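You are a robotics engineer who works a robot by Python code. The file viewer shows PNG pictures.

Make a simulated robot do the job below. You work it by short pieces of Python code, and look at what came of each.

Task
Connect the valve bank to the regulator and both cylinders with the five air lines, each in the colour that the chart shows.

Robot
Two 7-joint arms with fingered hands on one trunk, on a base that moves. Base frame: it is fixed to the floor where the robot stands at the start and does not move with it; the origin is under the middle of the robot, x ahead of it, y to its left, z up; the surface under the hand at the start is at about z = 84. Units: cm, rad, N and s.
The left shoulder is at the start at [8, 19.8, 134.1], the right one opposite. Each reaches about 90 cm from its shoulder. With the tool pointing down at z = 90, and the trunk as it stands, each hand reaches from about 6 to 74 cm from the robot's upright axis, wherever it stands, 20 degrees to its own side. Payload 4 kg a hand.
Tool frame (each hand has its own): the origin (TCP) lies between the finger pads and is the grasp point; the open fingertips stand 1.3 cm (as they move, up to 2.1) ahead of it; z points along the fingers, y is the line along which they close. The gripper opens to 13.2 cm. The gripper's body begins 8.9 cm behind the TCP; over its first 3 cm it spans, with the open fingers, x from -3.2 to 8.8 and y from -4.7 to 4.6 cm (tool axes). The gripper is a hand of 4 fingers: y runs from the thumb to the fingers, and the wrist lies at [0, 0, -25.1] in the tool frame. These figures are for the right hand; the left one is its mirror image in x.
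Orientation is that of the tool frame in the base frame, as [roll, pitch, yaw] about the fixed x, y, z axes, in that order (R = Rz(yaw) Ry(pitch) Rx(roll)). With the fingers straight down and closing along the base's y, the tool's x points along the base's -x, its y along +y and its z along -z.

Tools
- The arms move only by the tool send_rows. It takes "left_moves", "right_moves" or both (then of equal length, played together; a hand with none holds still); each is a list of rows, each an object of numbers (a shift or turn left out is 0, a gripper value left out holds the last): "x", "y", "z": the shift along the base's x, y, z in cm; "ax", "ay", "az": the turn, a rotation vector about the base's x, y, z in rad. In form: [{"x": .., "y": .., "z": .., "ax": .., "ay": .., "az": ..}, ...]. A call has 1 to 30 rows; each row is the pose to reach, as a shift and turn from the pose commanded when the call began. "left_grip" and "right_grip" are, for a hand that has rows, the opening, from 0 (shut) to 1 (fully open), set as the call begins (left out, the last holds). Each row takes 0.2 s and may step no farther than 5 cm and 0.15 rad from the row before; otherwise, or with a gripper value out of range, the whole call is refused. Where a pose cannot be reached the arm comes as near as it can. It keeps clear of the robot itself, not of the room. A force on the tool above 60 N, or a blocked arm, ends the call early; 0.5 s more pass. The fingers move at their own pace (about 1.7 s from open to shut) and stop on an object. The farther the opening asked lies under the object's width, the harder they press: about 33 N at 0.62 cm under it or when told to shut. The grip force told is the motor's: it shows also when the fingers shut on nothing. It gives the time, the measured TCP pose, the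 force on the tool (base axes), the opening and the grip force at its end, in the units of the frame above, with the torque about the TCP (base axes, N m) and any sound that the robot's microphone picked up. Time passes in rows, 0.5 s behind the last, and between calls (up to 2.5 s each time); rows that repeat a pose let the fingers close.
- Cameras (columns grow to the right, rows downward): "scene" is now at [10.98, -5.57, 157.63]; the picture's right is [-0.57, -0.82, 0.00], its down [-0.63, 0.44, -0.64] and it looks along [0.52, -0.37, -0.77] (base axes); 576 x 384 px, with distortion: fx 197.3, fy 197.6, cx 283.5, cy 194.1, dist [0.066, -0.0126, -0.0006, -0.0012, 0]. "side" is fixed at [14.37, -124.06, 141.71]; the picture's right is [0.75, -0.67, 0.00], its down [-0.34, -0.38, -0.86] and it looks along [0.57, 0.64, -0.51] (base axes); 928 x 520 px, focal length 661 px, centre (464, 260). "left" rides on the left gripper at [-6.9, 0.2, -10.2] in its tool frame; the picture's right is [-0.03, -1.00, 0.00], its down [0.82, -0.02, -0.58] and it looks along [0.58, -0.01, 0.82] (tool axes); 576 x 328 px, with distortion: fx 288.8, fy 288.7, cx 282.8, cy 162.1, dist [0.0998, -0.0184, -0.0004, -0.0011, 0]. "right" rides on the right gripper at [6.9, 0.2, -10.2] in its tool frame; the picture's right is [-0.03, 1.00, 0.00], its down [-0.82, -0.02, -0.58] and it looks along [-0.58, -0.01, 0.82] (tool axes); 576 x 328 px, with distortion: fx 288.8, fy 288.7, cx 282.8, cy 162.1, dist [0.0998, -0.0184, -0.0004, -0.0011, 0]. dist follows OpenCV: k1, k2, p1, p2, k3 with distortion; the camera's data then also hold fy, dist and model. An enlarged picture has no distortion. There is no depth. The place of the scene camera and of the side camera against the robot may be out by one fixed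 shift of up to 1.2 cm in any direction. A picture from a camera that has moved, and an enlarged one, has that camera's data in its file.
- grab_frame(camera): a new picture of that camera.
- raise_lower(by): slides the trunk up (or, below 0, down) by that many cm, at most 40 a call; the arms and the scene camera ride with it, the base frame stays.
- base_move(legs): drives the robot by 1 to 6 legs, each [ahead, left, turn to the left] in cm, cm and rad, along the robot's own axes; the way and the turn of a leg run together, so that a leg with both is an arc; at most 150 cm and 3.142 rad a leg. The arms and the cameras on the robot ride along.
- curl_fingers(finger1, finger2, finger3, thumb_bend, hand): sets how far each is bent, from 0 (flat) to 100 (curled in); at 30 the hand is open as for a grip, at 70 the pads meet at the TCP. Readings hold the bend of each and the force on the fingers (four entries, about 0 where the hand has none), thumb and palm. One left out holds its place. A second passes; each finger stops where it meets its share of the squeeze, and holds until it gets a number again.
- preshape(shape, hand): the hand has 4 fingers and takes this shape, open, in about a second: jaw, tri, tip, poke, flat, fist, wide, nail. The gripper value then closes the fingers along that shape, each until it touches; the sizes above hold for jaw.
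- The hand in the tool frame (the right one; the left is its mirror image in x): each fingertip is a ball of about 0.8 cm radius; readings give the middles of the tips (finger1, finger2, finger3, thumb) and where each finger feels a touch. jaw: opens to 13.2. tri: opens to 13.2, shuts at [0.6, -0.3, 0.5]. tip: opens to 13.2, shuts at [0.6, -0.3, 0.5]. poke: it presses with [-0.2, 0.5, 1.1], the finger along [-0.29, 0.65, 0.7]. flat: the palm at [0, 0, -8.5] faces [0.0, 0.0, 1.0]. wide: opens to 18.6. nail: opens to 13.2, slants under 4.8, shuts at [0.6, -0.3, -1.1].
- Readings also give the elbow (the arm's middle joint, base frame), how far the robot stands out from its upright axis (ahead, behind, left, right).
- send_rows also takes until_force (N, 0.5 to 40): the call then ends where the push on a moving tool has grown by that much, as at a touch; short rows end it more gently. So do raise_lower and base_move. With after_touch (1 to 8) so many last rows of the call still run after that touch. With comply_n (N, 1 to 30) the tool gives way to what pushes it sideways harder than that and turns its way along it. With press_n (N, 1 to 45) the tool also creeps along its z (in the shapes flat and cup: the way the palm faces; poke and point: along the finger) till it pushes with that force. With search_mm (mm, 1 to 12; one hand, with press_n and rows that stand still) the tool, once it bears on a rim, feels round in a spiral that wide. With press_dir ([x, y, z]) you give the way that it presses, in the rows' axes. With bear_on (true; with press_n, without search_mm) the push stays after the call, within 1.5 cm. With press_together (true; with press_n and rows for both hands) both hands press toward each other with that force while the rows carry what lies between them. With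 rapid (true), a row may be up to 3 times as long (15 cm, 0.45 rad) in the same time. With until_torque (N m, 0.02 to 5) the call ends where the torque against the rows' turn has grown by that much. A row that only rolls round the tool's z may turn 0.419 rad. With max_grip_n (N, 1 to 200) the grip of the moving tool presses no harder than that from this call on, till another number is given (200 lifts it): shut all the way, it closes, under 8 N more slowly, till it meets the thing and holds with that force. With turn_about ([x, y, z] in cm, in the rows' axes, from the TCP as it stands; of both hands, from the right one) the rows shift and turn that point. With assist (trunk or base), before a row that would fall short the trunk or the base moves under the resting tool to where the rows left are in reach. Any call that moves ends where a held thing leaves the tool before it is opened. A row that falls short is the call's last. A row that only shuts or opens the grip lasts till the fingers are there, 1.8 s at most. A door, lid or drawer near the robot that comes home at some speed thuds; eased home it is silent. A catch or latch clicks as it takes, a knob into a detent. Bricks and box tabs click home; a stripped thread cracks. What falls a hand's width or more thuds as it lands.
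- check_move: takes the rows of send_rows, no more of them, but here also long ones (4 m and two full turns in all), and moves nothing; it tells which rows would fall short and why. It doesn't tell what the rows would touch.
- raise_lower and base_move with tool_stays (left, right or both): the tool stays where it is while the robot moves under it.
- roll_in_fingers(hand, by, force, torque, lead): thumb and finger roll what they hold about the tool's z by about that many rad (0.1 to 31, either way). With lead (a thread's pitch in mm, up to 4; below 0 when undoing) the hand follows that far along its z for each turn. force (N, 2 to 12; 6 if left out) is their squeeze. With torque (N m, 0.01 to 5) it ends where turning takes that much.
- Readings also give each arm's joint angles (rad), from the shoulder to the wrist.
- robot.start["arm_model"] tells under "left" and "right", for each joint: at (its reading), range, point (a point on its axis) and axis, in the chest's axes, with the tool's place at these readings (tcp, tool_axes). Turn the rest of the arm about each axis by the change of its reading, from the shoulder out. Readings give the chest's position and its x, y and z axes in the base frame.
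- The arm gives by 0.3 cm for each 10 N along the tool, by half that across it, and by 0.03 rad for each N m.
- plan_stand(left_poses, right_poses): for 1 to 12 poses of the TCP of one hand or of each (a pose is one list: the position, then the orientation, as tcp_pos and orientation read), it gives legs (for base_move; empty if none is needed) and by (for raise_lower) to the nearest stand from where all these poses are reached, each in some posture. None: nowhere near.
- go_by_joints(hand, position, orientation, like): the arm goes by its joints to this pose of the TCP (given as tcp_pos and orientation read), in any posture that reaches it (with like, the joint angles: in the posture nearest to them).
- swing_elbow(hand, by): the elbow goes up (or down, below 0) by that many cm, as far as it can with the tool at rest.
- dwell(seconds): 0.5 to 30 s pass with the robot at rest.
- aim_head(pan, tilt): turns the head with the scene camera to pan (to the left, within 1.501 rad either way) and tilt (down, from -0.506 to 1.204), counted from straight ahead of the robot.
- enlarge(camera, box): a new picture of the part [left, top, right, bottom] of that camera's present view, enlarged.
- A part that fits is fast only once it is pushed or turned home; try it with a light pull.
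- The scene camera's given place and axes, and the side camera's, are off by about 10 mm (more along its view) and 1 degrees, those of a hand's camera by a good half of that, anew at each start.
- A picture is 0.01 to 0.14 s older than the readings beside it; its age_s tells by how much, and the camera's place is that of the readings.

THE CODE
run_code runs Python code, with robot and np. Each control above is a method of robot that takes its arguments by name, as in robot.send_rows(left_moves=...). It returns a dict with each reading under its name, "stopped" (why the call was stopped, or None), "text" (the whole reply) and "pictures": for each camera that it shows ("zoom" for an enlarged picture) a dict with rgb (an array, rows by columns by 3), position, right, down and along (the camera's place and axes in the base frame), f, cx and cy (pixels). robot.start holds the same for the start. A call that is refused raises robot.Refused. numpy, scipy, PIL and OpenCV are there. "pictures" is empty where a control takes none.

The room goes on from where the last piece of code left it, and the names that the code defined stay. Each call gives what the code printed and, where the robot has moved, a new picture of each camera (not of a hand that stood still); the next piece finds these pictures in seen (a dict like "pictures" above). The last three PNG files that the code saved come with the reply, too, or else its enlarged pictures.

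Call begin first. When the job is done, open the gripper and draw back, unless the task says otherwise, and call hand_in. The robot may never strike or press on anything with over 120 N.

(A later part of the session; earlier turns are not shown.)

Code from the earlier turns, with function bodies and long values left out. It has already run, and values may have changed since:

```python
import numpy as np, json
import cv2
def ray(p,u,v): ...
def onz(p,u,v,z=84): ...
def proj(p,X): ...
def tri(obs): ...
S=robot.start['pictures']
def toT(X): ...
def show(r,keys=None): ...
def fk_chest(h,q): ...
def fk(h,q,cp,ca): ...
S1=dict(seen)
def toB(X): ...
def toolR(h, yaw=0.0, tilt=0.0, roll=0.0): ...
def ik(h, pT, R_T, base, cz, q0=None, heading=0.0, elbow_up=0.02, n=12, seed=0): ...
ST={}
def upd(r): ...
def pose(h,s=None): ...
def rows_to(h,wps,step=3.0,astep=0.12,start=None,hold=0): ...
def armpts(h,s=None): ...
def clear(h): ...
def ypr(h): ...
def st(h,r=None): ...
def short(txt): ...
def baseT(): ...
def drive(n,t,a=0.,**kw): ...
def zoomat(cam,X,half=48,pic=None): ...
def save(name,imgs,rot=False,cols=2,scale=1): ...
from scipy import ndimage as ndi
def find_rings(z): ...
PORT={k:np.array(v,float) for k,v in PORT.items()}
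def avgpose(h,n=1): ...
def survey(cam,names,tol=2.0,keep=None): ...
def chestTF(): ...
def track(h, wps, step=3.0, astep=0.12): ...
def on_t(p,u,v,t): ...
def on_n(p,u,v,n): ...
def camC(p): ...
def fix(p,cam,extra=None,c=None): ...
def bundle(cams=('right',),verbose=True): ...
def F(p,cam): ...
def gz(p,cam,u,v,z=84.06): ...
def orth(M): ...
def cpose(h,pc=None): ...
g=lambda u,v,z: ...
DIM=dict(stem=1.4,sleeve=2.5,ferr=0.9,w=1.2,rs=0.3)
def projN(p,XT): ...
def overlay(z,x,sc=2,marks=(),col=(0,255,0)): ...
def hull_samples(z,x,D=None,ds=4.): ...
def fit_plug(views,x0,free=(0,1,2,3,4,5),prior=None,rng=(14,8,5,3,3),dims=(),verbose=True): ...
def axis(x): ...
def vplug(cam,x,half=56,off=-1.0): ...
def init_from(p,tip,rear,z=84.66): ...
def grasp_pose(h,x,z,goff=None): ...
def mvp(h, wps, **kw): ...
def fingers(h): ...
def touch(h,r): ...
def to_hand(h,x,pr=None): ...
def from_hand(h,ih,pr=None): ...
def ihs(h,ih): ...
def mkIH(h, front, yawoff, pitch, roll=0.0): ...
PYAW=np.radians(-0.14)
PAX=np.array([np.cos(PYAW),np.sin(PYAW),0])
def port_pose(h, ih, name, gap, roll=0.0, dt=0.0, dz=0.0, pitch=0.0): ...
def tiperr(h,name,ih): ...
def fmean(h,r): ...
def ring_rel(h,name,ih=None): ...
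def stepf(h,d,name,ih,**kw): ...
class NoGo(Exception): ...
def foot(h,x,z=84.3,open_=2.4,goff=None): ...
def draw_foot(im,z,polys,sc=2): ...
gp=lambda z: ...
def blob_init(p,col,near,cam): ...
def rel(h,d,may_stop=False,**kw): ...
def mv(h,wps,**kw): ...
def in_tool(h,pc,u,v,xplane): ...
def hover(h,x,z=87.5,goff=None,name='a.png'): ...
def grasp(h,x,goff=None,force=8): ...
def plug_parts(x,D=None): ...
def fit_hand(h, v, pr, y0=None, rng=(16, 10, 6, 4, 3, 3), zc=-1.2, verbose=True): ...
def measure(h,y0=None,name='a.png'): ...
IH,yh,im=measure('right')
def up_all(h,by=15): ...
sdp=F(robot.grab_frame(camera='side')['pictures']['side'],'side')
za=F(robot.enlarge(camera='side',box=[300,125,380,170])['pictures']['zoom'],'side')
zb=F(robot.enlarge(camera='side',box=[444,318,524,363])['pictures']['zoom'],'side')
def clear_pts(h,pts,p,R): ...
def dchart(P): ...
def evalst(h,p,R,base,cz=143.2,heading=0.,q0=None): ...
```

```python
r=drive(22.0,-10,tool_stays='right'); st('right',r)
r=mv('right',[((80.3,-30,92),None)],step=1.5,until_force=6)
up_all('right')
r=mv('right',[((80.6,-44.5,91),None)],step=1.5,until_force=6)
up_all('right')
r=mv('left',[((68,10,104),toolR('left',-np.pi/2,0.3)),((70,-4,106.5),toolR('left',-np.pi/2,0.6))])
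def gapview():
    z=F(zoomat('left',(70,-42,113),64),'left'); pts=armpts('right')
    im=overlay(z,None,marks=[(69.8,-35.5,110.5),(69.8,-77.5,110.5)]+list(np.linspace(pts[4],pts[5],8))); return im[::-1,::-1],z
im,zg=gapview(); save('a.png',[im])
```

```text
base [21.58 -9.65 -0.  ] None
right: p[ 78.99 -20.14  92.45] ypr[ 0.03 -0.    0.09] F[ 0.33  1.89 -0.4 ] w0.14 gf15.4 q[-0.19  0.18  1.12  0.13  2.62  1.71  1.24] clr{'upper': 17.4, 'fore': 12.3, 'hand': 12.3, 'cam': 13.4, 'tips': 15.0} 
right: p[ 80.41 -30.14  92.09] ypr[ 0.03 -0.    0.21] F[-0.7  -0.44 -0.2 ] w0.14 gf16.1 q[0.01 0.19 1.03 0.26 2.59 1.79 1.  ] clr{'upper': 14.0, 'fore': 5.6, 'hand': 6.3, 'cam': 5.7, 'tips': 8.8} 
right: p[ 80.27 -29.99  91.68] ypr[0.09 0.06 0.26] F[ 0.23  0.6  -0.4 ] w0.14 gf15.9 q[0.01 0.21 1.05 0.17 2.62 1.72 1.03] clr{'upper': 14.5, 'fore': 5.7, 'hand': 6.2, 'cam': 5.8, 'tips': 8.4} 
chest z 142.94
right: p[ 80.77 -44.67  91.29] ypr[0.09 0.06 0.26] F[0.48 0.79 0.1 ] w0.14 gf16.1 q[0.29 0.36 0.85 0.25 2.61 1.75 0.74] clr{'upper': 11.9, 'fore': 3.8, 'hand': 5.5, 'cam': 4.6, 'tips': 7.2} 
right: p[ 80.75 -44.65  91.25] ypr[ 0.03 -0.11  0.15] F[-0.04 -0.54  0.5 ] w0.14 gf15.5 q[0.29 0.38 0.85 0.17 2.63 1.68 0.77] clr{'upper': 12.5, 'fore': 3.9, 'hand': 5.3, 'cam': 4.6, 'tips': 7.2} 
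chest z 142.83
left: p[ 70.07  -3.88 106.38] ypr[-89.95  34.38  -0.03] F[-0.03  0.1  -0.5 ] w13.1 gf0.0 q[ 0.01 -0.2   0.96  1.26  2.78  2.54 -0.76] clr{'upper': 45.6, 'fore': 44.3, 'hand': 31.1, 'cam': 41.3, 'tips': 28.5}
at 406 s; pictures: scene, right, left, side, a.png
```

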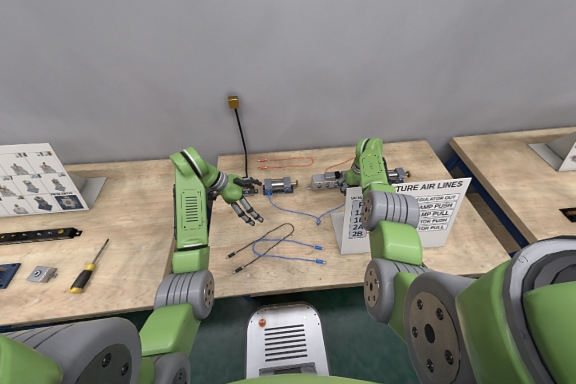

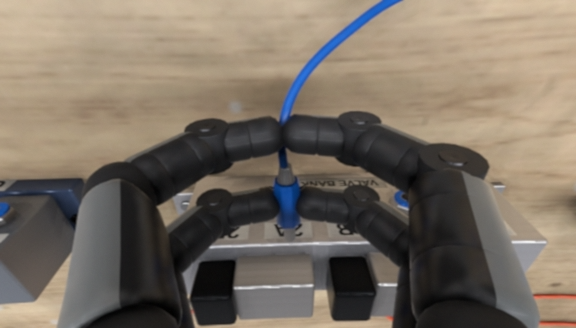

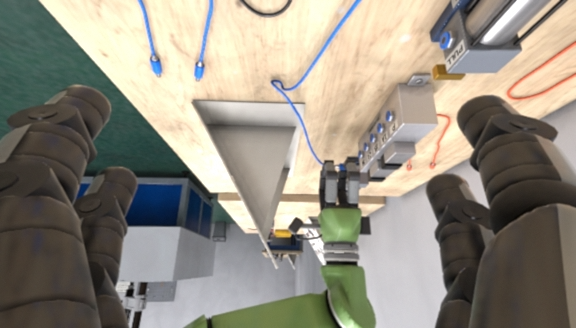

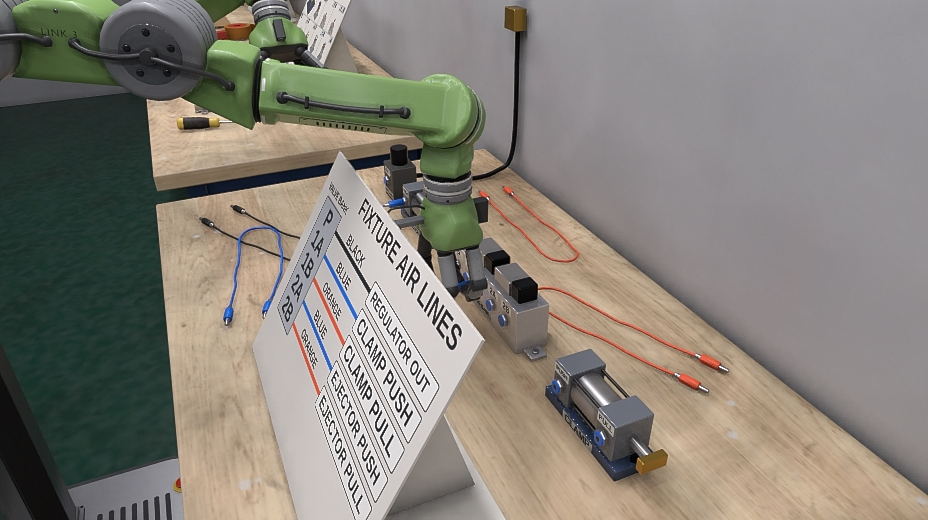

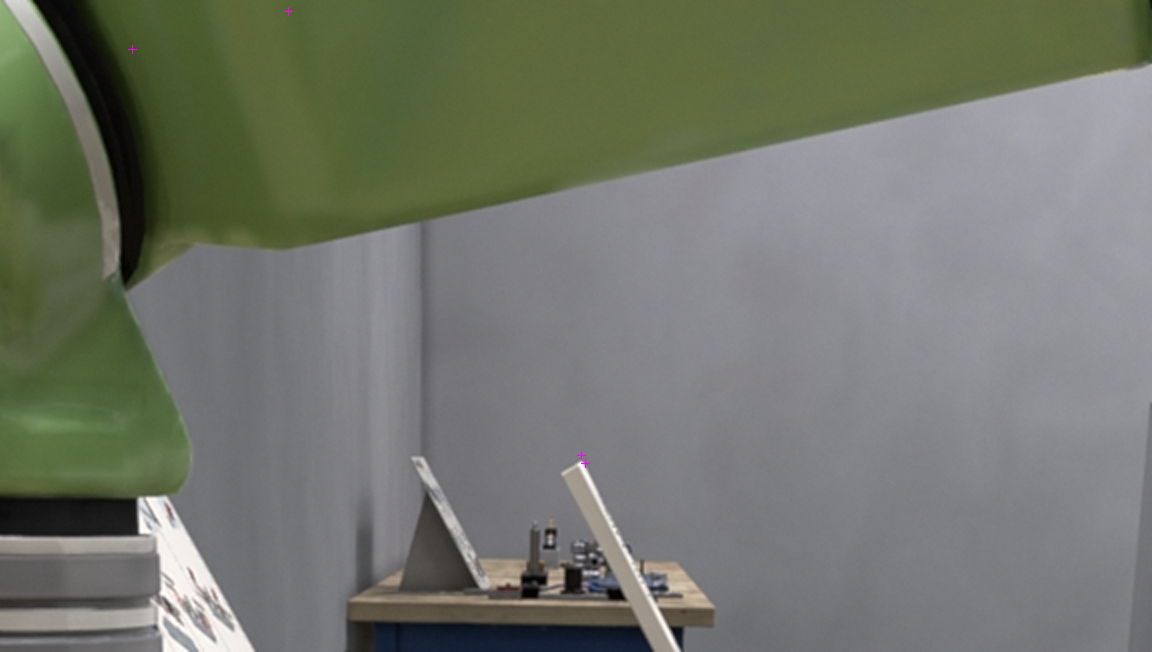

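```python
IH,yh,im0=measure('right',yh,name=None)
pp,RR=port_pose('right',IH,'2A',1.0,pitch=-0.02); print(track('right',[(pp,RR)]))
r=mvp('right',[(pp+[0,0,2],RR)],step=1.0,until_force=4,minclr=1.0)
r=upd(robot.swing_elbow(hand='right',by=5)); st('right',r)
r=mvp('right',[(pp,RR)],step=0.7,until_force=4,minclr=1.0,hold=2)
im,zg=gapview()
def ring_aim(h,name,ih,show=True):
    pc=robot.grab_frame(camera=h)['pictures'][h]; pr=cpose(h,pc); x=from_hand(h,ih,pr); tip=x[:3]+DIM['stem']*axis(x)
    v=F(zoomat(h,tip,72,pc),h); p2=pose(h)[0]
    P0=PORT[name]+0.5*(pr[0]-p2)   # mean of the two pose readings
    best=None
    for (a,b,w1,w2) in find_rings(v):
        o,d=ray(v,a,b); o=toT(o);d=toT(d); X=o+d*((P0-o)@d); e=np.linalg.norm(X-P0)
        if e<0.8 and (best is None or e<best[0]): best=(e,X)
    X=best[1] if best else P0; e=tip-X; lat=e-PAX*(e@PAX)
    print('ring' if best else 'NO RING','gap %.2f'%-(e@PAX),'lateral',lat,'by pose only',tip-P0)
    return lat,-(e@PAX),overlay(v,x,marks=[X,tip-PAX*(e@PAX)]),best is not None
lat,gap,im2,ok=ring_aim('right','2A',IH)
save('a.png',[im,im2],cols=1)
```

```text
in hand: front [-3.16  0.03 -1.23] tip [-4.36  0.07 -1.26] yawoff 2.1 pitch 1.4 n 104 med 0.52
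({'upper': 10.4, 'fore': 1.8, 'hand': 5.9, 'cam': 5.4, 'tips': 4.6}, array([0.28, 0.63, 0.48, 0.15, 2.68, 1.53, 0.89]))
right: p[ 80.9  -44.41  88.93] ypr[-2.09 -2.52  0.21] F[-0.19  0.25 -0.9 ] w0.14 gf16.2 q[0.28 0.49 0.68 0.19 2.63 1.67 0.83] clr{'upper': 10.9, 'fore': 2.6, 'hand': 6.3, 'cam': 6.1, 'tips': 5.6} 
right: p[ 80.93 -44.42  88.96] ypr[-2.09 -2.52  0.21] F[0.83 0.37 0.1 ] w0.14 gf15.6 q[0.28 0.53 0.68 0.09 2.66 1.59 0.86] clr{'upper': 11.5, 'fore': 3.2, 'hand': 6.4, 'cam': 6.1, 'tips': 5.7} 
right: p[ 81.22 -44.63  87.23] ypr[-2.14 -2.52 -0.26] F[-0.29 -0.09  0.2 ] w0.14 gf15.6 q[0.27 0.58 0.56 0.15 2.66 1.58 0.87] clr{'upper': 10.1, 'fore': 1.7, 'hand': 6.8, 'cam': 7.2, 'tips': 4.9} 
NO RING gap 0.86 lateral [-0.   -0.13  0.15] by pose only [-0.86 -0.13  0.15]
at 416 s; pictures: scene, right, side, a.png
```

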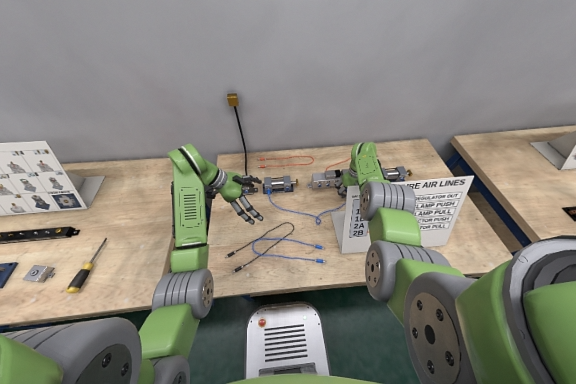

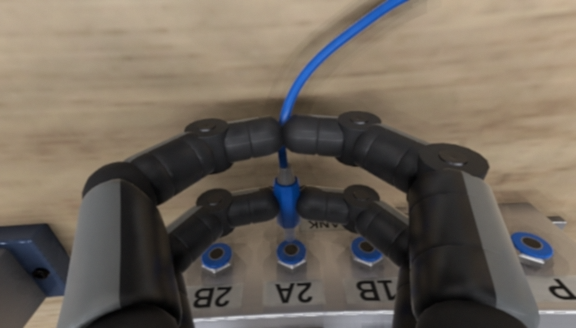

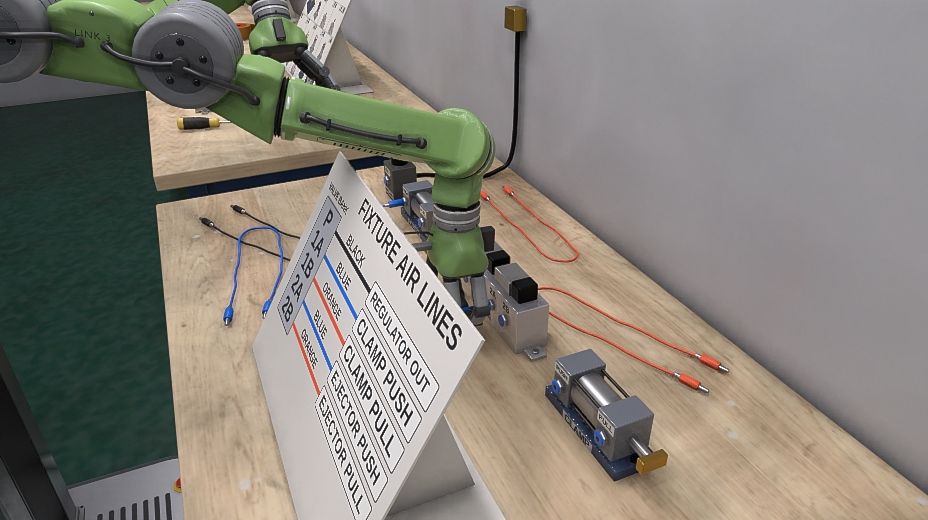

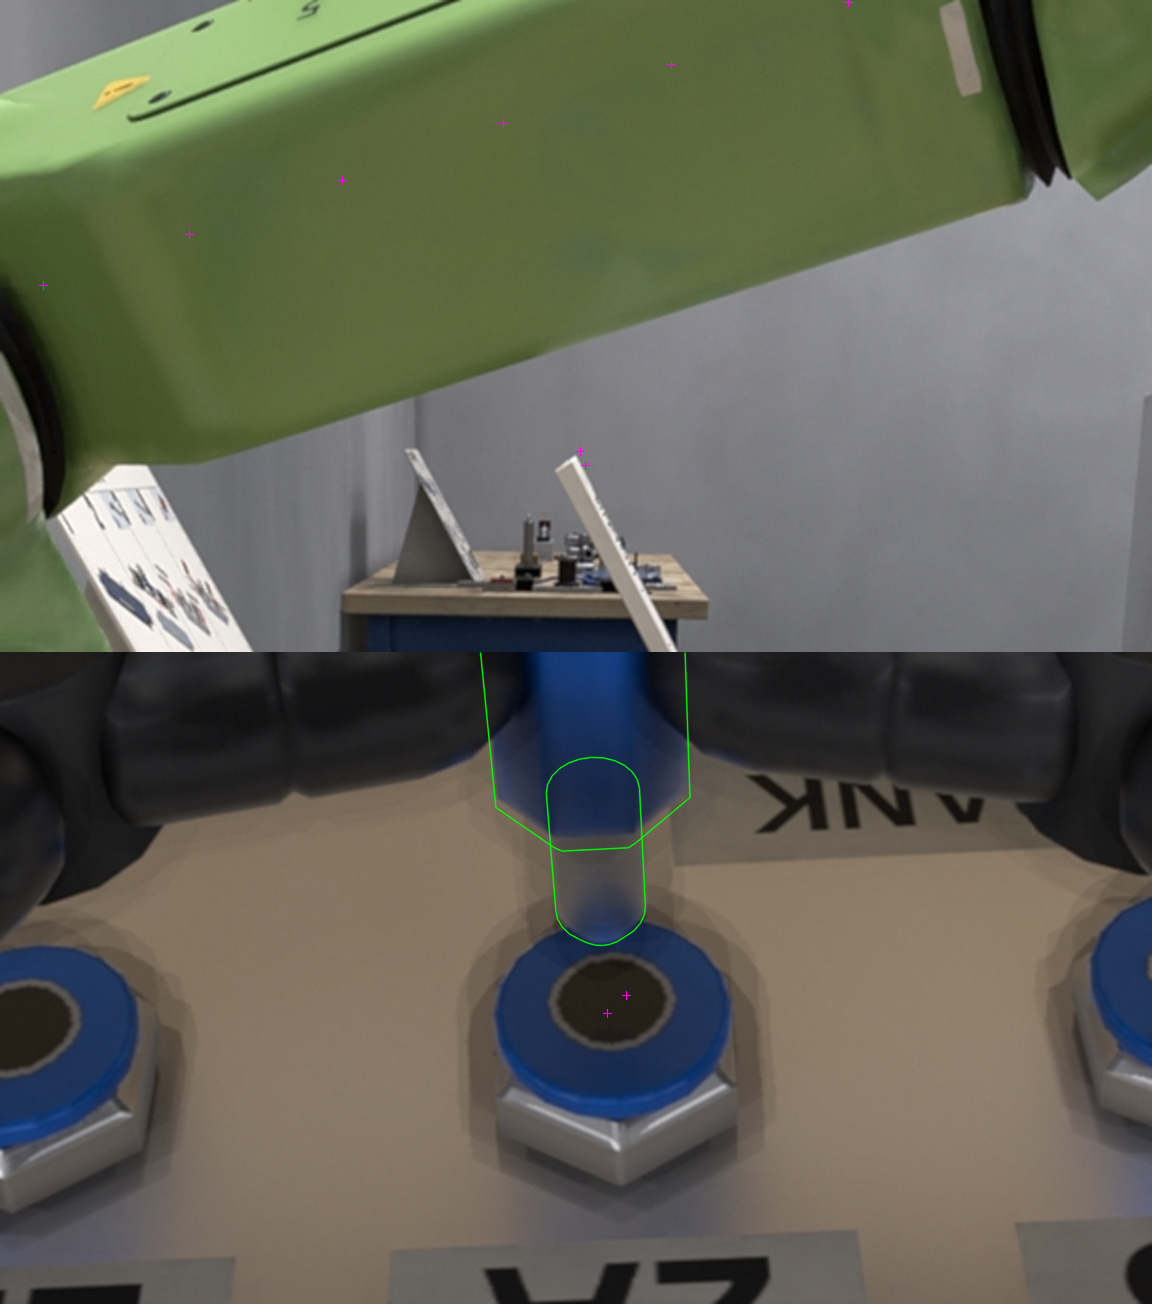

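```python
def find_rings(z):
    im=cv2.GaussianBlur(z['rgb'].astype(float),(0,0),1.0); r_,b_=im[...,0],im[...,2]
    m=((b_-r_)>22)&(b_>1.45*r_)
    lab,n=ndi.label(ndi.binary_fill_holes(m)&~m); out=[]
    for i in range(1,n+1):
        mm=lab==i; A=mm.sum()
        if A<200: continue
        cs,_=cv2.findContours(mm.astype(np.uint8),cv2.RETR_EXTERNAL,cv2.CHAIN_APPROX_NONE); c=max(cs,key=len)
        (u,v),(a,b),ang=cv2.fitEllipse(c); fit=A/(np.pi*(a+1)*(b+1)/4)
        if 0.93<fit<1.07 and im[int(v),int(u)].max()<110: out.append((u,v,a+1,b+1))
    return out
def push_home(h,name,ih,gap):
    r=rel(h,PAX*(gap+0.9),n=int((gap+0.9)/0.1),until_force=4,quiet=True,max_grip_n=25,grip=0.0)
    f=stepf(h,(0,0,0),name,ih); snap=False
    for i in range(22):
        f=stepf(h,PAX*0.15+np.array([0,np.clip(0.025*f[1],-.06,.06),np.clip(0.03*f[2],-.08,.08)]),name,ih)
        if any('snap' in s or 'click' in s for s in ST['snd']): snap=True; break
        d=tiperr(h,name,ih)[0]
        if -f[0]>24 or (-f[0]>12 and d<0.2): break
    return snap,f
def seat_check(h,name,ih,f):
    f=stepf(h,PAX*0.1,name,ih)
    for i in range(16):
        f=stepf(h,-PAX*(0.2 if f[0]<-4 else 0.1)+np.array([0,np.clip(0.025*f[1],-.05,.05),np.clip(0.03*f[2],-.08,.08)]),name,ih)
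        if f[0]>3.5: break
    held=f[0]>3.5
    f=stepf(h,PAX*0.04*f[0],name,ih); return held
lat,gap,im2,ok=ring_aim('right','2A',IH); assert ok
r=rel('right',-lat,hold=2,quiet=True)
lat,gap,im2,ok=ring_aim('right','2A',IH); assert ok
r=rel('right',-0.6*lat,hold=1,quiet=True)
snap,f=push_home('right','2A',IH,gap); print(snap); st('right')
x0=from_hand('right',IH); save('a.png',[im2,overlay(vplug('right',x0,80,off=0),x0)],cols=1)
```

```text
ring gap 0.88 lateral [-0.   -0.03  0.12] by pose only [-0.86 -0.13  0.15]
ring gap 0.86 lateral [ 0.    0.01 -0.04] by pose only [-0.79 -0.14  0.04]
right: p[ 82.31 -44.54  86.96] ypr[-2.14 -2.52 -0.26] F[-2.9   0.84  0.7 ] w0.05 gf25.3 q[0.27 0.63 0.46 0.25 2.63 1.65 0.85] clr{'upper': 8.7, 'fore': 1.0, 'hand': 7.8, 'cam': 8.3, 'tips': 5.7} STOP stopped in row 13 (right hand): the force on the tool changed by as much as was asked; the commanded pose now lies on the row's line, as far along as the tool got
[0 0 0] -> [ 0.25  0.   -0.03] F [-1.3   0.35  0.95] T [ 0.01 -0.09  0.  ] [0.1, 21.7, 22.4, 0.0]
[0.15 0.01 0.03] -> [ 0.27 -0.02 -0.07] F [-3.31  0.7   1.22] T [-0.05 -0.12  0.  ] [0.1, 22.1, 22.2, 0.1]
[0.15 0.02 0.04] -> [ 0.53  0.11 -0.06] F [-3.39 -0.2   1.05] T [-0.03 -0.11 -0.05] [0.0, 21.7, 22.5, 0.0]
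[ 0.15 -0.01  0.03] -> [ 0.63 -0.01 -0.05] F [-4.25 -0.09  0.92] T [-0.01 -0.07  0.01] [0.0, 21.5, 22.7, 0.0]
[ 0.15 -0.    0.03] -> [0.59 0.02 0.02] F [-6.39 -0.43  1.29] T [ 0.01 -0.14 -0.05] [0.0, 21.7, 22.8, 0.0]
[ 0.15 -0.01  0.04] -> [ 0.62 -0.02 -0.  ] F [-7.64  0.26  1.53] T [-0.02 -0.15  0.06] [0.0, 22.3, 22.4, 0.0]
[0.15 0.01 0.05] -> [ 0.81  0.05 -0.01] F [-10.5   -0.05   2.11] T [ 0.02 -0.2  -0.01] [0.0, 22.0, 22.6, 0.0]
[ 0.15 -0.    0.06] -> [ 0.86  0.05 -0.  ] F [-11.96  -0.19   1.77] T [-0.01 -0.18 -0.04] [0.0, 21.9, 22.6, 0.0]
  SOUND ['heard: snap']
[ 0.15 -0.01  0.05] -> [1.07 0.04 0.12] F [-9.97  0.25  0.66] T [ 0.01 -0.09 -0.05] [0.1, 21.8, 22.5, 0.1]
True
right: p[ 83.12 -44.43  87.16] ypr[-2.26 -2.75 -0.21] F[-8.28  0.25  0.6 ] w0.06 gf25.3 q[0.26 0.72 0.36 0.25 2.64 1.63 0.86] clr{'upper': 8.3, 'fore': 1.6, 'hand': 8.7, 'cam': 8.9, 'tips': 6.6}
at 432 s; pictures: scene, right, side, a.png
```

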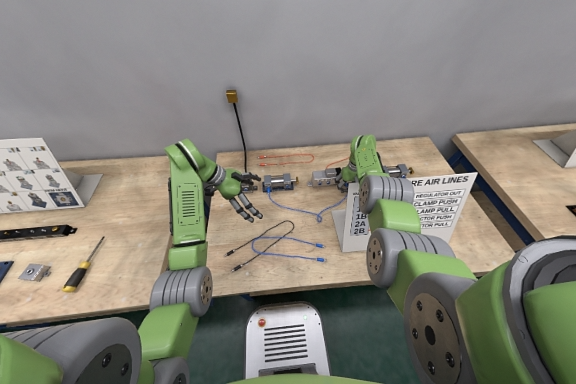

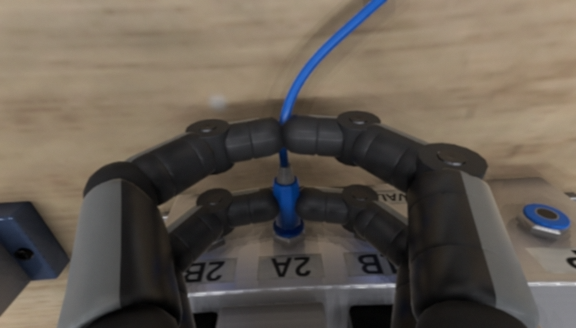

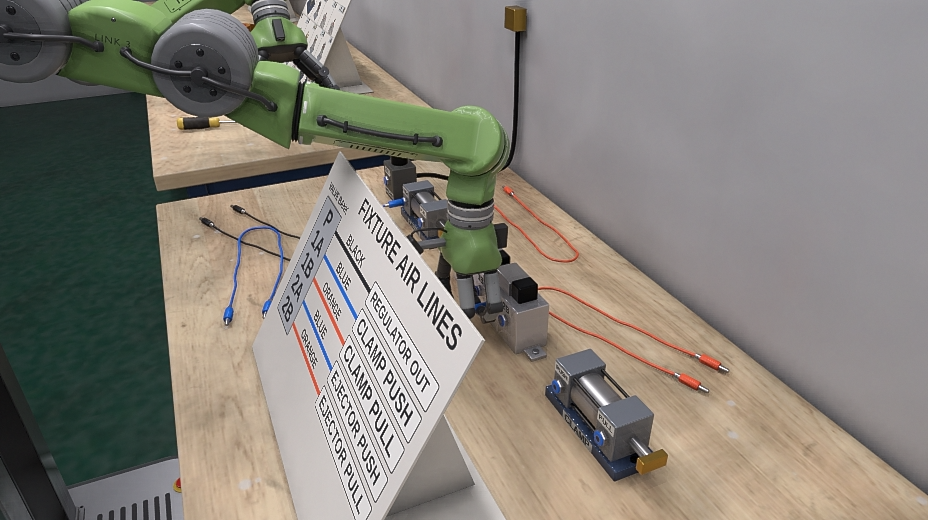

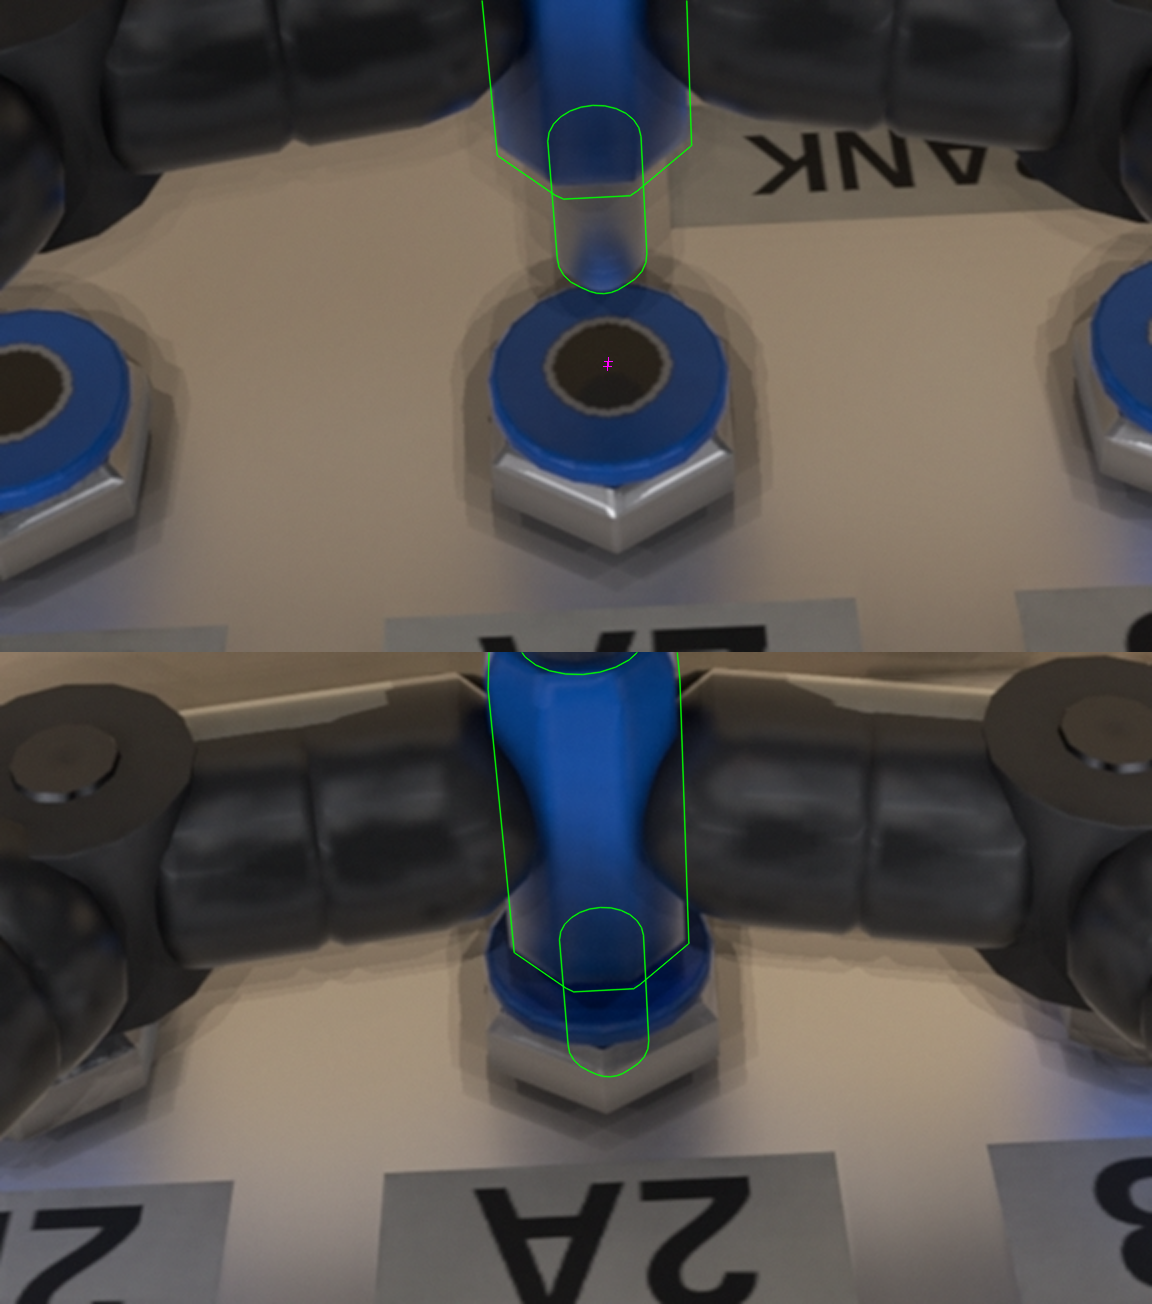

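```python
print(ST['chest position'],ST['trunk travel left (down, up)'])
def stepf(h,d,name,ih,**kw):
    if clear(h)['fore']<1.4 and ST[h+'_joint angles'][3]>0.12: upd(robot.swing_elbow(hand=h,by=3))
    r=rel(h,d,n=1,hold=3,quiet=True,**kw); f=fmean(h,r); print(np.array(d),'->',tiperr(h,name,ih),'F',f,'clr',clear(h)['fore']); return f
def let_go(h,open_=0.17,up=4.0):
    rel(h,(0,0,0),hold=4,grip=open_,quiet=True); fingers(h)
    R=pose(h)[1]; d=-R[:,2]; d=d-PAX*(d@PAX); d/=np.linalg.norm(d)
    r=rel(h,d*up-PAX*0.4,n=6,until_force=4)
    if r['stopped']: raise NoGo('touch on lifting')
held=seat_check('right','2A',IH,f); print('held',held)
let_go('right')
x0=np.r_[PORT['2A'],PYAW,0,0]
v=vplug('right',x0,80,off=-1); v3=vplug('side',x0,77,off=-1)
save('a.png',[overlay(v,x0),overlay(v3,x0,sc=1)],cols=2,scale=0.8)
```

```text
[17.85, -16.35, 140.7] [-81.9, 2.1]
[ 0.1 -0.   0. ] -> [ 1.17 -0.05 -0.01] F [-10.1    0.21   0.54] clr 1.6
[-0.2   0.01  0.02] -> [ 1.15 -0.04  0.02] F [-7.19 -0.06  0.33] clr 1.7
[-0.2  -0.    0.01] -> [1.19 0.01 0.19] F [-2.31  0.9  -1.3 ] clr 1.7
[-0.1   0.02 -0.04] -> [1.18 0.02 0.22] F [-0.75 -0.3  -1.93] clr 1.5
[-0.1  -0.01 -0.06] -> [1.16 0.01 0.19] F [ 2.37  0.43 -0.91] clr 1.5
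[-0.1   0.01 -0.03] -> [ 1.01 -0.03  0.14] F [ 5.41  0.25 -1.03] clr 1.4
[ 0.22 -0.    0.  ] -> [ 1.02 -0.03  0.12] F [ 2.32 -0.03 -0.85] clr 1.6
held True
  tips [[1.79, 1.88, -1.14], [-1.76, 1.96, -1.14], [-1.75, -1.95, -1.03], [1.74, -1.87, -1.14]] ff [0.0, 0.0, 0.0, 0.1, 0.1, 0.0] bend [69.0, 69.0, 68.0, 53.0]
right: p[ 82.77 -44.53  91.14] ypr[-2.09 -2.58 -0.38] F[0.   0.32 0.5 ] w2.33 gf0.0 q[0.27 0.55 0.63 0.27 2.56 1.81 0.78] clr{'upper': 9.4, 'fore': 3.7, 'hand': 8.1, 'cam': 6.7, 'tips': 8.5}
at 442 s; pictures: scene, right, side, a.png
```

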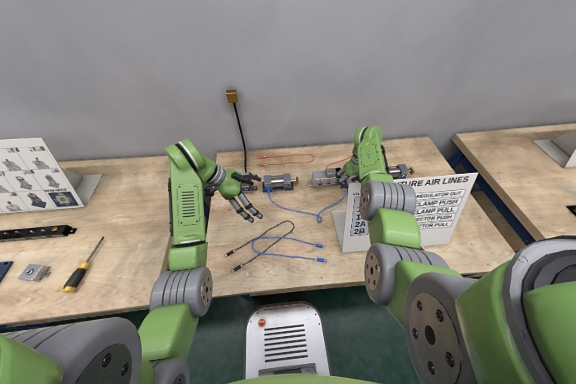

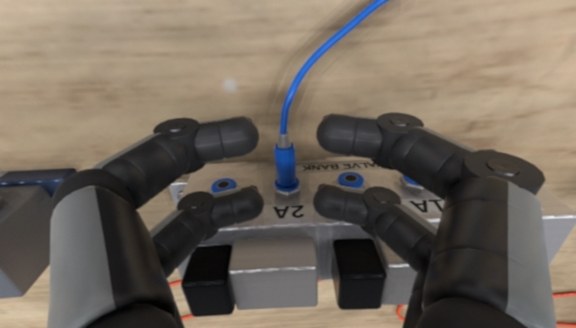

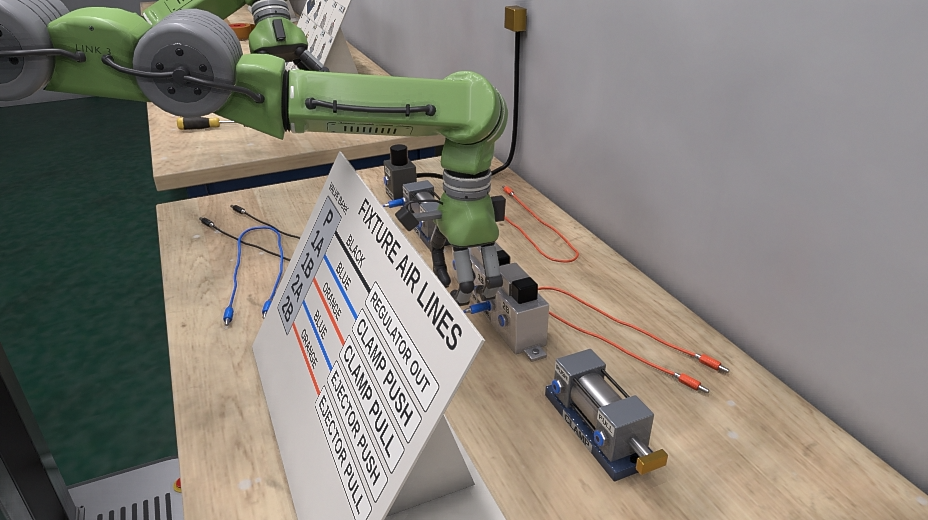

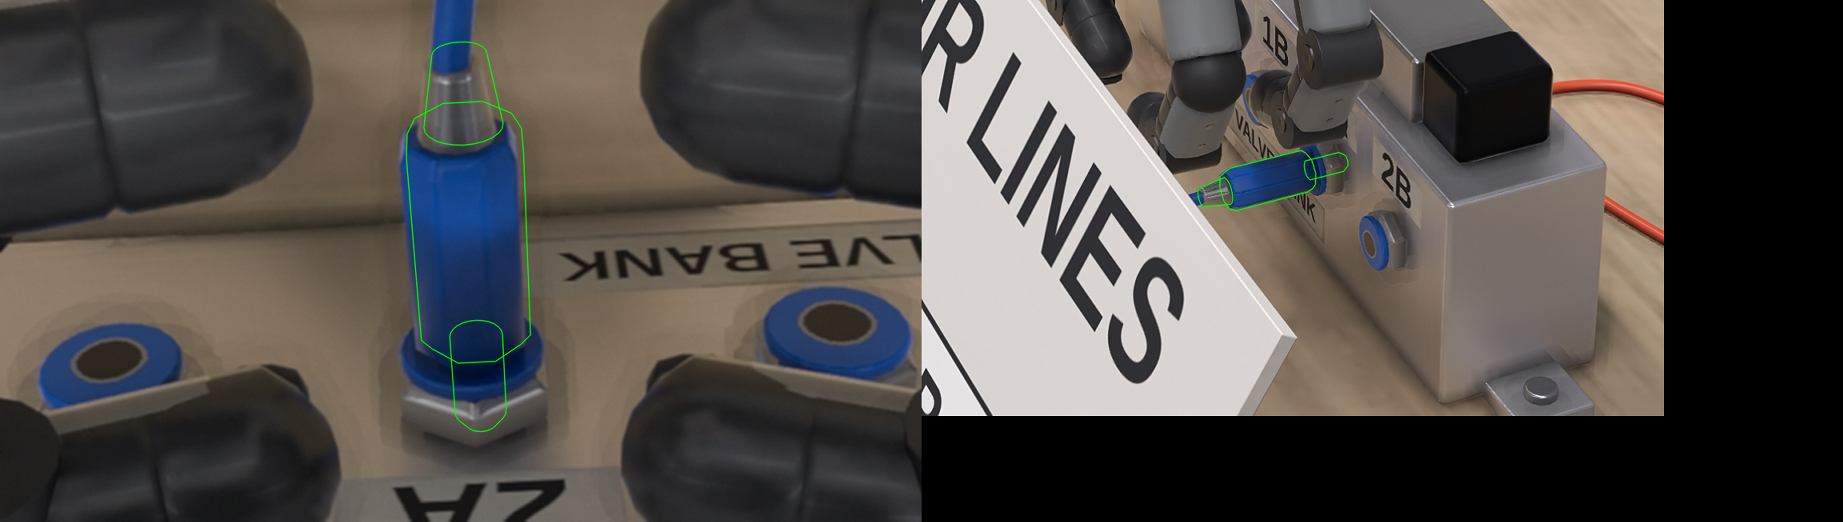

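```python
r=mv('left',[((64,16,103),toolR('left',-np.pi/2,0.2)),((60,16,100),toolR('left',-0.3,0))],quiet=True)
r=mv('right',[((81.5,-43,93.5),toolR('right',0)),((81,-20,95),None)],step=2,until_force=6)
r=mv('right',[((70,-18,101),None)],step=2)
r=drive(2,-16); st('right'); st('left')
```

```text
right: p[ 80.96 -19.96  94.98] ypr[-0.37 -0.23 -0.21] F[-0.89 -0.82 -0.1 ] w2.33 gf0.1 q[-0.19  0.27  0.86  0.55  2.44  2.06  1.07] clr{'upper': 14.2, 'fore': 11.7, 'hand': 13.5, 'cam': 13.9, 'tips': 16.6} 
right: p[ 69.97 -18.07 101.08] ypr[-0.37  0.06  0.03] F[0.23 0.6  0.1 ] w2.33 gf0.1 q[-0.29 -0.3   1.37  0.82  2.23  2.4   0.95] clr{'upper': 21.7, 'fore': 17.8, 'hand': 11.7, 'cam': 16.2, 'tips': 13.7} 
base [  2.17 -16.55   0.01] None
right: p[ 50.19 -24.23 101.3 ] ypr[-0.08  0.17 -0.02] F[-0.6   0.54 -0.2 ] w2.33 gf0.1 q[-0.29 -0.3   1.37  0.81  2.23  2.4   0.95] clr{'upper': 37.3, 'fore': 24.1, 'hand': 14.8, 'cam': 24.4, 'tips': 13.7} 
left: p[ 40.1    9.83 100.25] ypr[-17.18   0.11   0.26] F[ 0.51  0.06 -0.3 ] w13.1 gf0.0 q[ 0.21 -0.67  1.2   1.47  2.01  2.67 -0.06] clr{'upper': 57.6, 'fore': 52.5, 'hand': 46.2, 'cam': 54.9, 'tips': 46.4}
at 462 s; pictures: scene, right, left, side
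```

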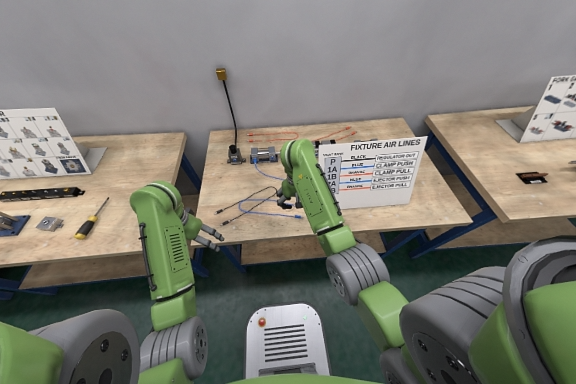

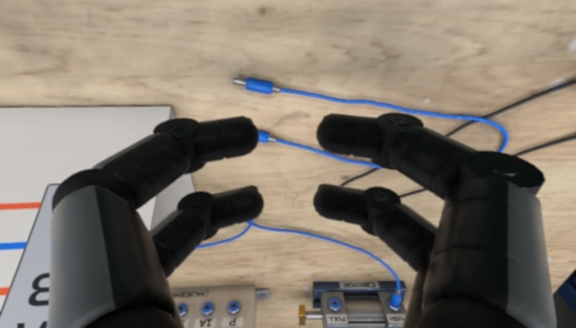

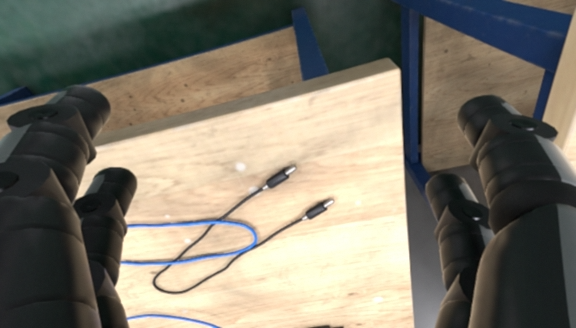

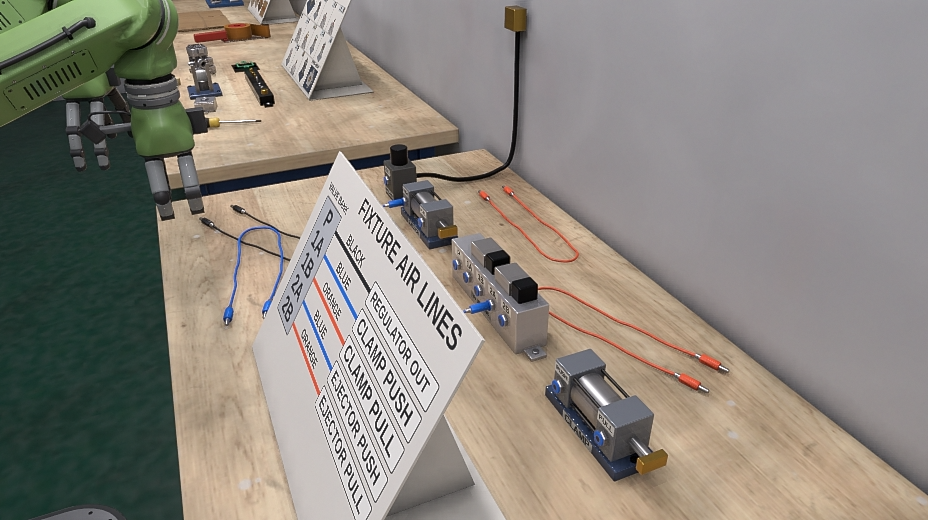

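```python
IHn={h:mkIH(h,((-1 if h=='right' else 1)*3.15,0,-1.2),0,0) for h in('left','right')}
B1=lambda h,az:[0,0.5,0.6,0.1,2.6,1.5,1.0]
def scan(h,name,roll,heading,bn,bts,q5=2.6):
    for bt in bts:
        out=[]
        for gap in (1.0,-1.4):
            p,R=port_pose(h,mkIH(h,IHn[h][0],0,0.01),name,gap,roll=roll)
            j1=(1 if h=='right' else 1)*(heading if h=='right' else -heading)*0.6
            e,q,c=evalst(h,p,R,(bn,bt),cz=142,heading=heading,q0=[j1,0.5,0.6,0.1,q5,1.5 if q5>1.5 else -1.5,1.0 if q5>1.5 else -1.0]); out.append((float(e),np.round(q,2).tolist(),c['fore'],c['upper']))
        print(h,name,roll,bt,out)
H=np.pi/2
scan('right','2B',0.3,H,22,(-85,-95,-100)); scan('right','2B',0.3,H,22,(-85,-95,-100),q5=0.5)
scan('right','CPULL',0.0,H,22,(-100,-108,-114)); scan('right','1B',-0.3,H,22,(-55,-68,-74))
scan('left','2B',0.3,-H,22,(-25,-17,-12)); scan('left','CPULL',0.0,-H,22,(-40,-32,-28))
for h,hd,bt in (('right',H,-15),('left',-H,0)):
  for cz in (112,118,122):
    print(h,cz,evalst(h,(104.65,-7,83.7),toolR(h,np.radians(88)),(22.3,bt),cz=cz,heading=hd,q0=[1.5,1.2,0.1,0.1,2.6,1.5,0.5]))
```

```text
right 2B 0.3 -85 [(0.0, [1.07, 0.17, 0.33, 1.12, 2.84, 1.8, 1.51], -3.6, 4.6), (0.0, [1.09, 0.37, 0.05, 1.2, 2.84, 1.8, 1.48], -3.5, 2.8)]
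right 2B 0.3 -95 [(0.78, [0.88, 0.62, -0.21, 1.18, 2.84, 1.68, 1.73], -3.1, 3.4), (1.46, [0.91, 0.69, -0.21, 1.08, 2.84, 1.65, 1.72], -2.2, 2.7)]
right 2B 0.3 -100 [(1.85, [0.8, 0.74, -0.21, 1.0, 2.84, 1.58, 1.86], -1.7, 4.0), (2.66, [0.82, 0.79, -0.21, 0.91, 2.84, 1.54, 1.85], -0.7, 3.4)]
right 2B 0.3 -85 [(0.0, [1.07, -0.02, 1.25, 0.05, 0.67, -1.36, -0.78], 0.2, 8.4), (0.0, [1.09, 0.11, 1.12, 0.05, 0.68, -1.37, -0.81], 1.0, 6.8)]
right 2B 0.3 -95 [(0.0, [0.9, 0.34, 0.87, 0.05, 0.62, -1.28, -0.64], 0.9, 6.7), (0.0, [0.92, 0.48, 0.7, 0.05, 0.62, -1.26, -0.68], 2.0, 5.8)]
right 2B 0.3 -100 [(0.0, [0.82, 0.61, 0.55, 0.05, 0.59, -1.2, -0.6], 1.7, 6.6), (0.0, [0.85, 0.83, 0.27, 0.05, 0.58, -1.14, -0.67], 3.4, 6.7)]
right CPULL 0.0 -100 [(0.0, [1.1, -0.08, 1.33, 0.05, 2.68, 1.55, 1.59], 0.9, 10.3), (0.0, [1.12, 0.05, 1.2, 0.05, 2.68, 1.56, 1.56], 1.5, 8.6)]
right CPULL 0.0 -108 [(0.0, [0.95, 0.17, 1.07, 0.05, 2.69, 1.55, 1.74], 1.3, 10.6), (0.0, [0.98, 0.3, 0.93, 0.05, 2.69, 1.53, 1.72], 2.4, 9.2)]
right CPULL 0.0 -114 [(0.0, [0.86, 0.43, 0.78, 0.05, 2.7, 1.51, 1.85], 2.1, 11.2), (0.0, [0.89, 0.59, 0.6, 0.05, 2.71, 1.48, 1.83], 3.5, 10.2)]
right 1B -0.3 -55 [(0.0, [1.24, -0.2, 1.42, 0.05, 2.35, 1.66, 1.48], 0.1, 9.9), (0.0, [1.25, -0.07, 1.3, 0.05, 2.35, 1.66, 1.46], 0.7, 8.0)]
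right 1B -0.3 -68 [(0.0, [0.98, 0.15, 1.08, 0.05, 2.35, 1.75, 1.68], 0.5, 7.4), (0.0, [1.0, 0.28, 0.93, 0.05, 2.36, 1.73, 1.67], 1.4, 6.1)]
right 1B -0.3 -74 [(0.0, [0.88, 0.39, 0.81, 0.05, 2.37, 1.75, 1.78], 1.0, 6.6), (0.0, [0.91, 0.55, 0.63, 0.05, 2.38, 1.71, 1.77], 2.2, 5.8)]
left 2B 0.3 -25 [(0.0, [1.04, 0.0, 1.23, 0.05, 2.35, 1.74, 1.62], 0.2, 8.2), (0.0, [1.07, 0.13, 1.1, 0.05, 2.35, 1.72, 1.6], 1.0, 6.6)]
left 2B 0.3 -17 [(0.0, [0.9, 0.29, 0.93, 0.05, 2.36, 1.76, 1.74], 0.7, 6.8), (0.0, [0.93, 0.43, 0.77, 0.05, 2.37, 1.73, 1.73], 1.8, 5.7)]
left 2B 0.3 -12 [(0.0, [0.83, 0.54, 0.64, 0.05, 2.39, 1.73, 1.83], 1.4, 6.5), (0.0, [0.86, 0.73, 0.41, 0.05, 2.41, 1.67, 1.84], 3.0, 6.1)]
left CPULL 0.0 -40 [(0.0, [1.02, 0.03, 1.22, 0.05, 2.68, 1.56, 1.66], 1.0, 8.2), (0.0, [1.04, 0.15, 1.09, 0.05, 2.68, 1.55, 1.64], 1.7, 6.7)]
left CPULL 0.0 -32 [(0.0, [0.88, 0.33, 0.9, 0.05, 2.69, 1.53, 1.81], 1.5, 7.0), (0.0, [0.91, 0.47, 0.74, 0.05, 2.7, 1.51, 1.79], 2.6, 6.0)]
left CPULL 0.0 -28 [(0.0, [0.82, 0.53, 0.67, 0.05, 2.71, 1.49, 1.88], 2.1, 6.8), (0.0, [0.85, 0.71, 0.45, 0.05, 2.73, 1.44, 1.87], 3.5, 6.5)]
right 112 (np.float64(0.0), array([ 1.57,  1.16,  0.45,  0.05,  2.45,  2.05, -0.65]), {'upper': 21.0, 'fore': 28.1, 'hand': 37.1, 'cam': 35.9, 'tips': 38.2})
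right 118 (np.float64(0.0), array([ 1.57,  1.15,  0.34,  0.05,  2.54,  1.87, -0.56]), {'upper': 21.2, 'fore': 27.9, 'hand': 37.1, 'cam': 35.9, 'tips': 38.2})
right 122 (np.float64(0.0), array([ 1.57,  1.24,  0.13,  0.05,  2.62,  1.71, -0.48]), {'upper': 21.8, 'fore': 28.0, 'hand': 37.1, 'cam': 35.9, 'tips': 38.2})
left 112 (np.float64(0.0), array([1.58, 1.13, 0.49, 0.05, 2.44, 2.06, 2.4 ]), {'upper': 20.7, 'fore': 28.0, 'hand': 37.1, 'cam': 35.9, 'tips': 38.2})
left 118 (np.float64(0.0), array([1.58, 1.11, 0.39, 0.05, 2.53, 1.89, 2.49]), {'upper': 20.8, 'fore': 27.7, 'hand': 37.1, 'cam': 35.9, 'tips': 38.2})
left 122 (np.float64(0.0), array([1.58, 1.17, 0.23, 0.05, 2.6 , 1.75, 2.56]), {'upper': 21.4, 'fore': 27.8, 'hand': 37.1, 'cam': 35.9, 'tips': 38.2})
at 462 s; pictures: none, as the robot has not moved
```

```python
r=upd(robot.base_move(legs=[[0,0,float(-np.pi/2-baseT()[2])]])); print(baseT(),r['stopped']); st('left'); st('right')
r=drive(2,2,-np.pi/2); st('left')
r=mv('left',[((45,-30,101),toolR('left',np.radians(-60))),((58,-12,101),toolR('left',np.radians(-10))),((60,-5,101),toolR('left',np.radians(0)))],step=2.5)
upd(robot.aim_head(pan=1.2,tilt=0.7))
```

```text
[  2.53 -16.66  -1.58] None
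left: p[ 28.02 -54.67 100.09] ypr[-107.99    0.11    0.15] F[-0.54 -0.91  0.1 ] w13.1 gf0.1 q[ 0.21 -0.67  1.2   1.47  2.01  2.67 -0.06] clr{'upper': 36.9, 'fore': 38.7, 'hand': 30.3, 'cam': 32.2, 'tips': 28.4} 
right: p[ -6.24 -64.36 101.16] ypr[-90.84  -0.11  -0.03] F[-0.57 -0.19 -0.9 ] w2.33 gf0.1 q[-0.29 -0.3   1.37  0.81  2.23  2.4   0.95] clr{'upper': 70.5, 'fore': 70.1, 'hand': 61.1, 'cam': 64.8, 'tips': 60.4} 
base [ 1.53  2.65 -1.57] None
left: p[ 27.83 -35.38 100.12] ypr[-107.19    0.11    0.15] F[0.6  0.09 0.1 ] w13.1 gf0.1 q[ 0.21 -0.67  1.2   1.47  2.01  2.67 -0.06] clr{'upper': 43.5, 'fore': 40.0, 'hand': 30.5, 'cam': 33.2, 'tips': 28.6} 
left: p[ 59.95  -5.16 100.94] ypr[ 0.24 -0.11  0.03] F[-0.57 -0.5  -0.1 ] w13.1 gf0.1 q[ 1.58 -0.31  1.08  1.22  2.04  2.65  0.46] clr{'upper': 38.5, 'fore': 31.7, 'hand': 25.8, 'cam': 31.5, 'tips': 27.0}
at 475 s; pictures: scene, right, left, side
```

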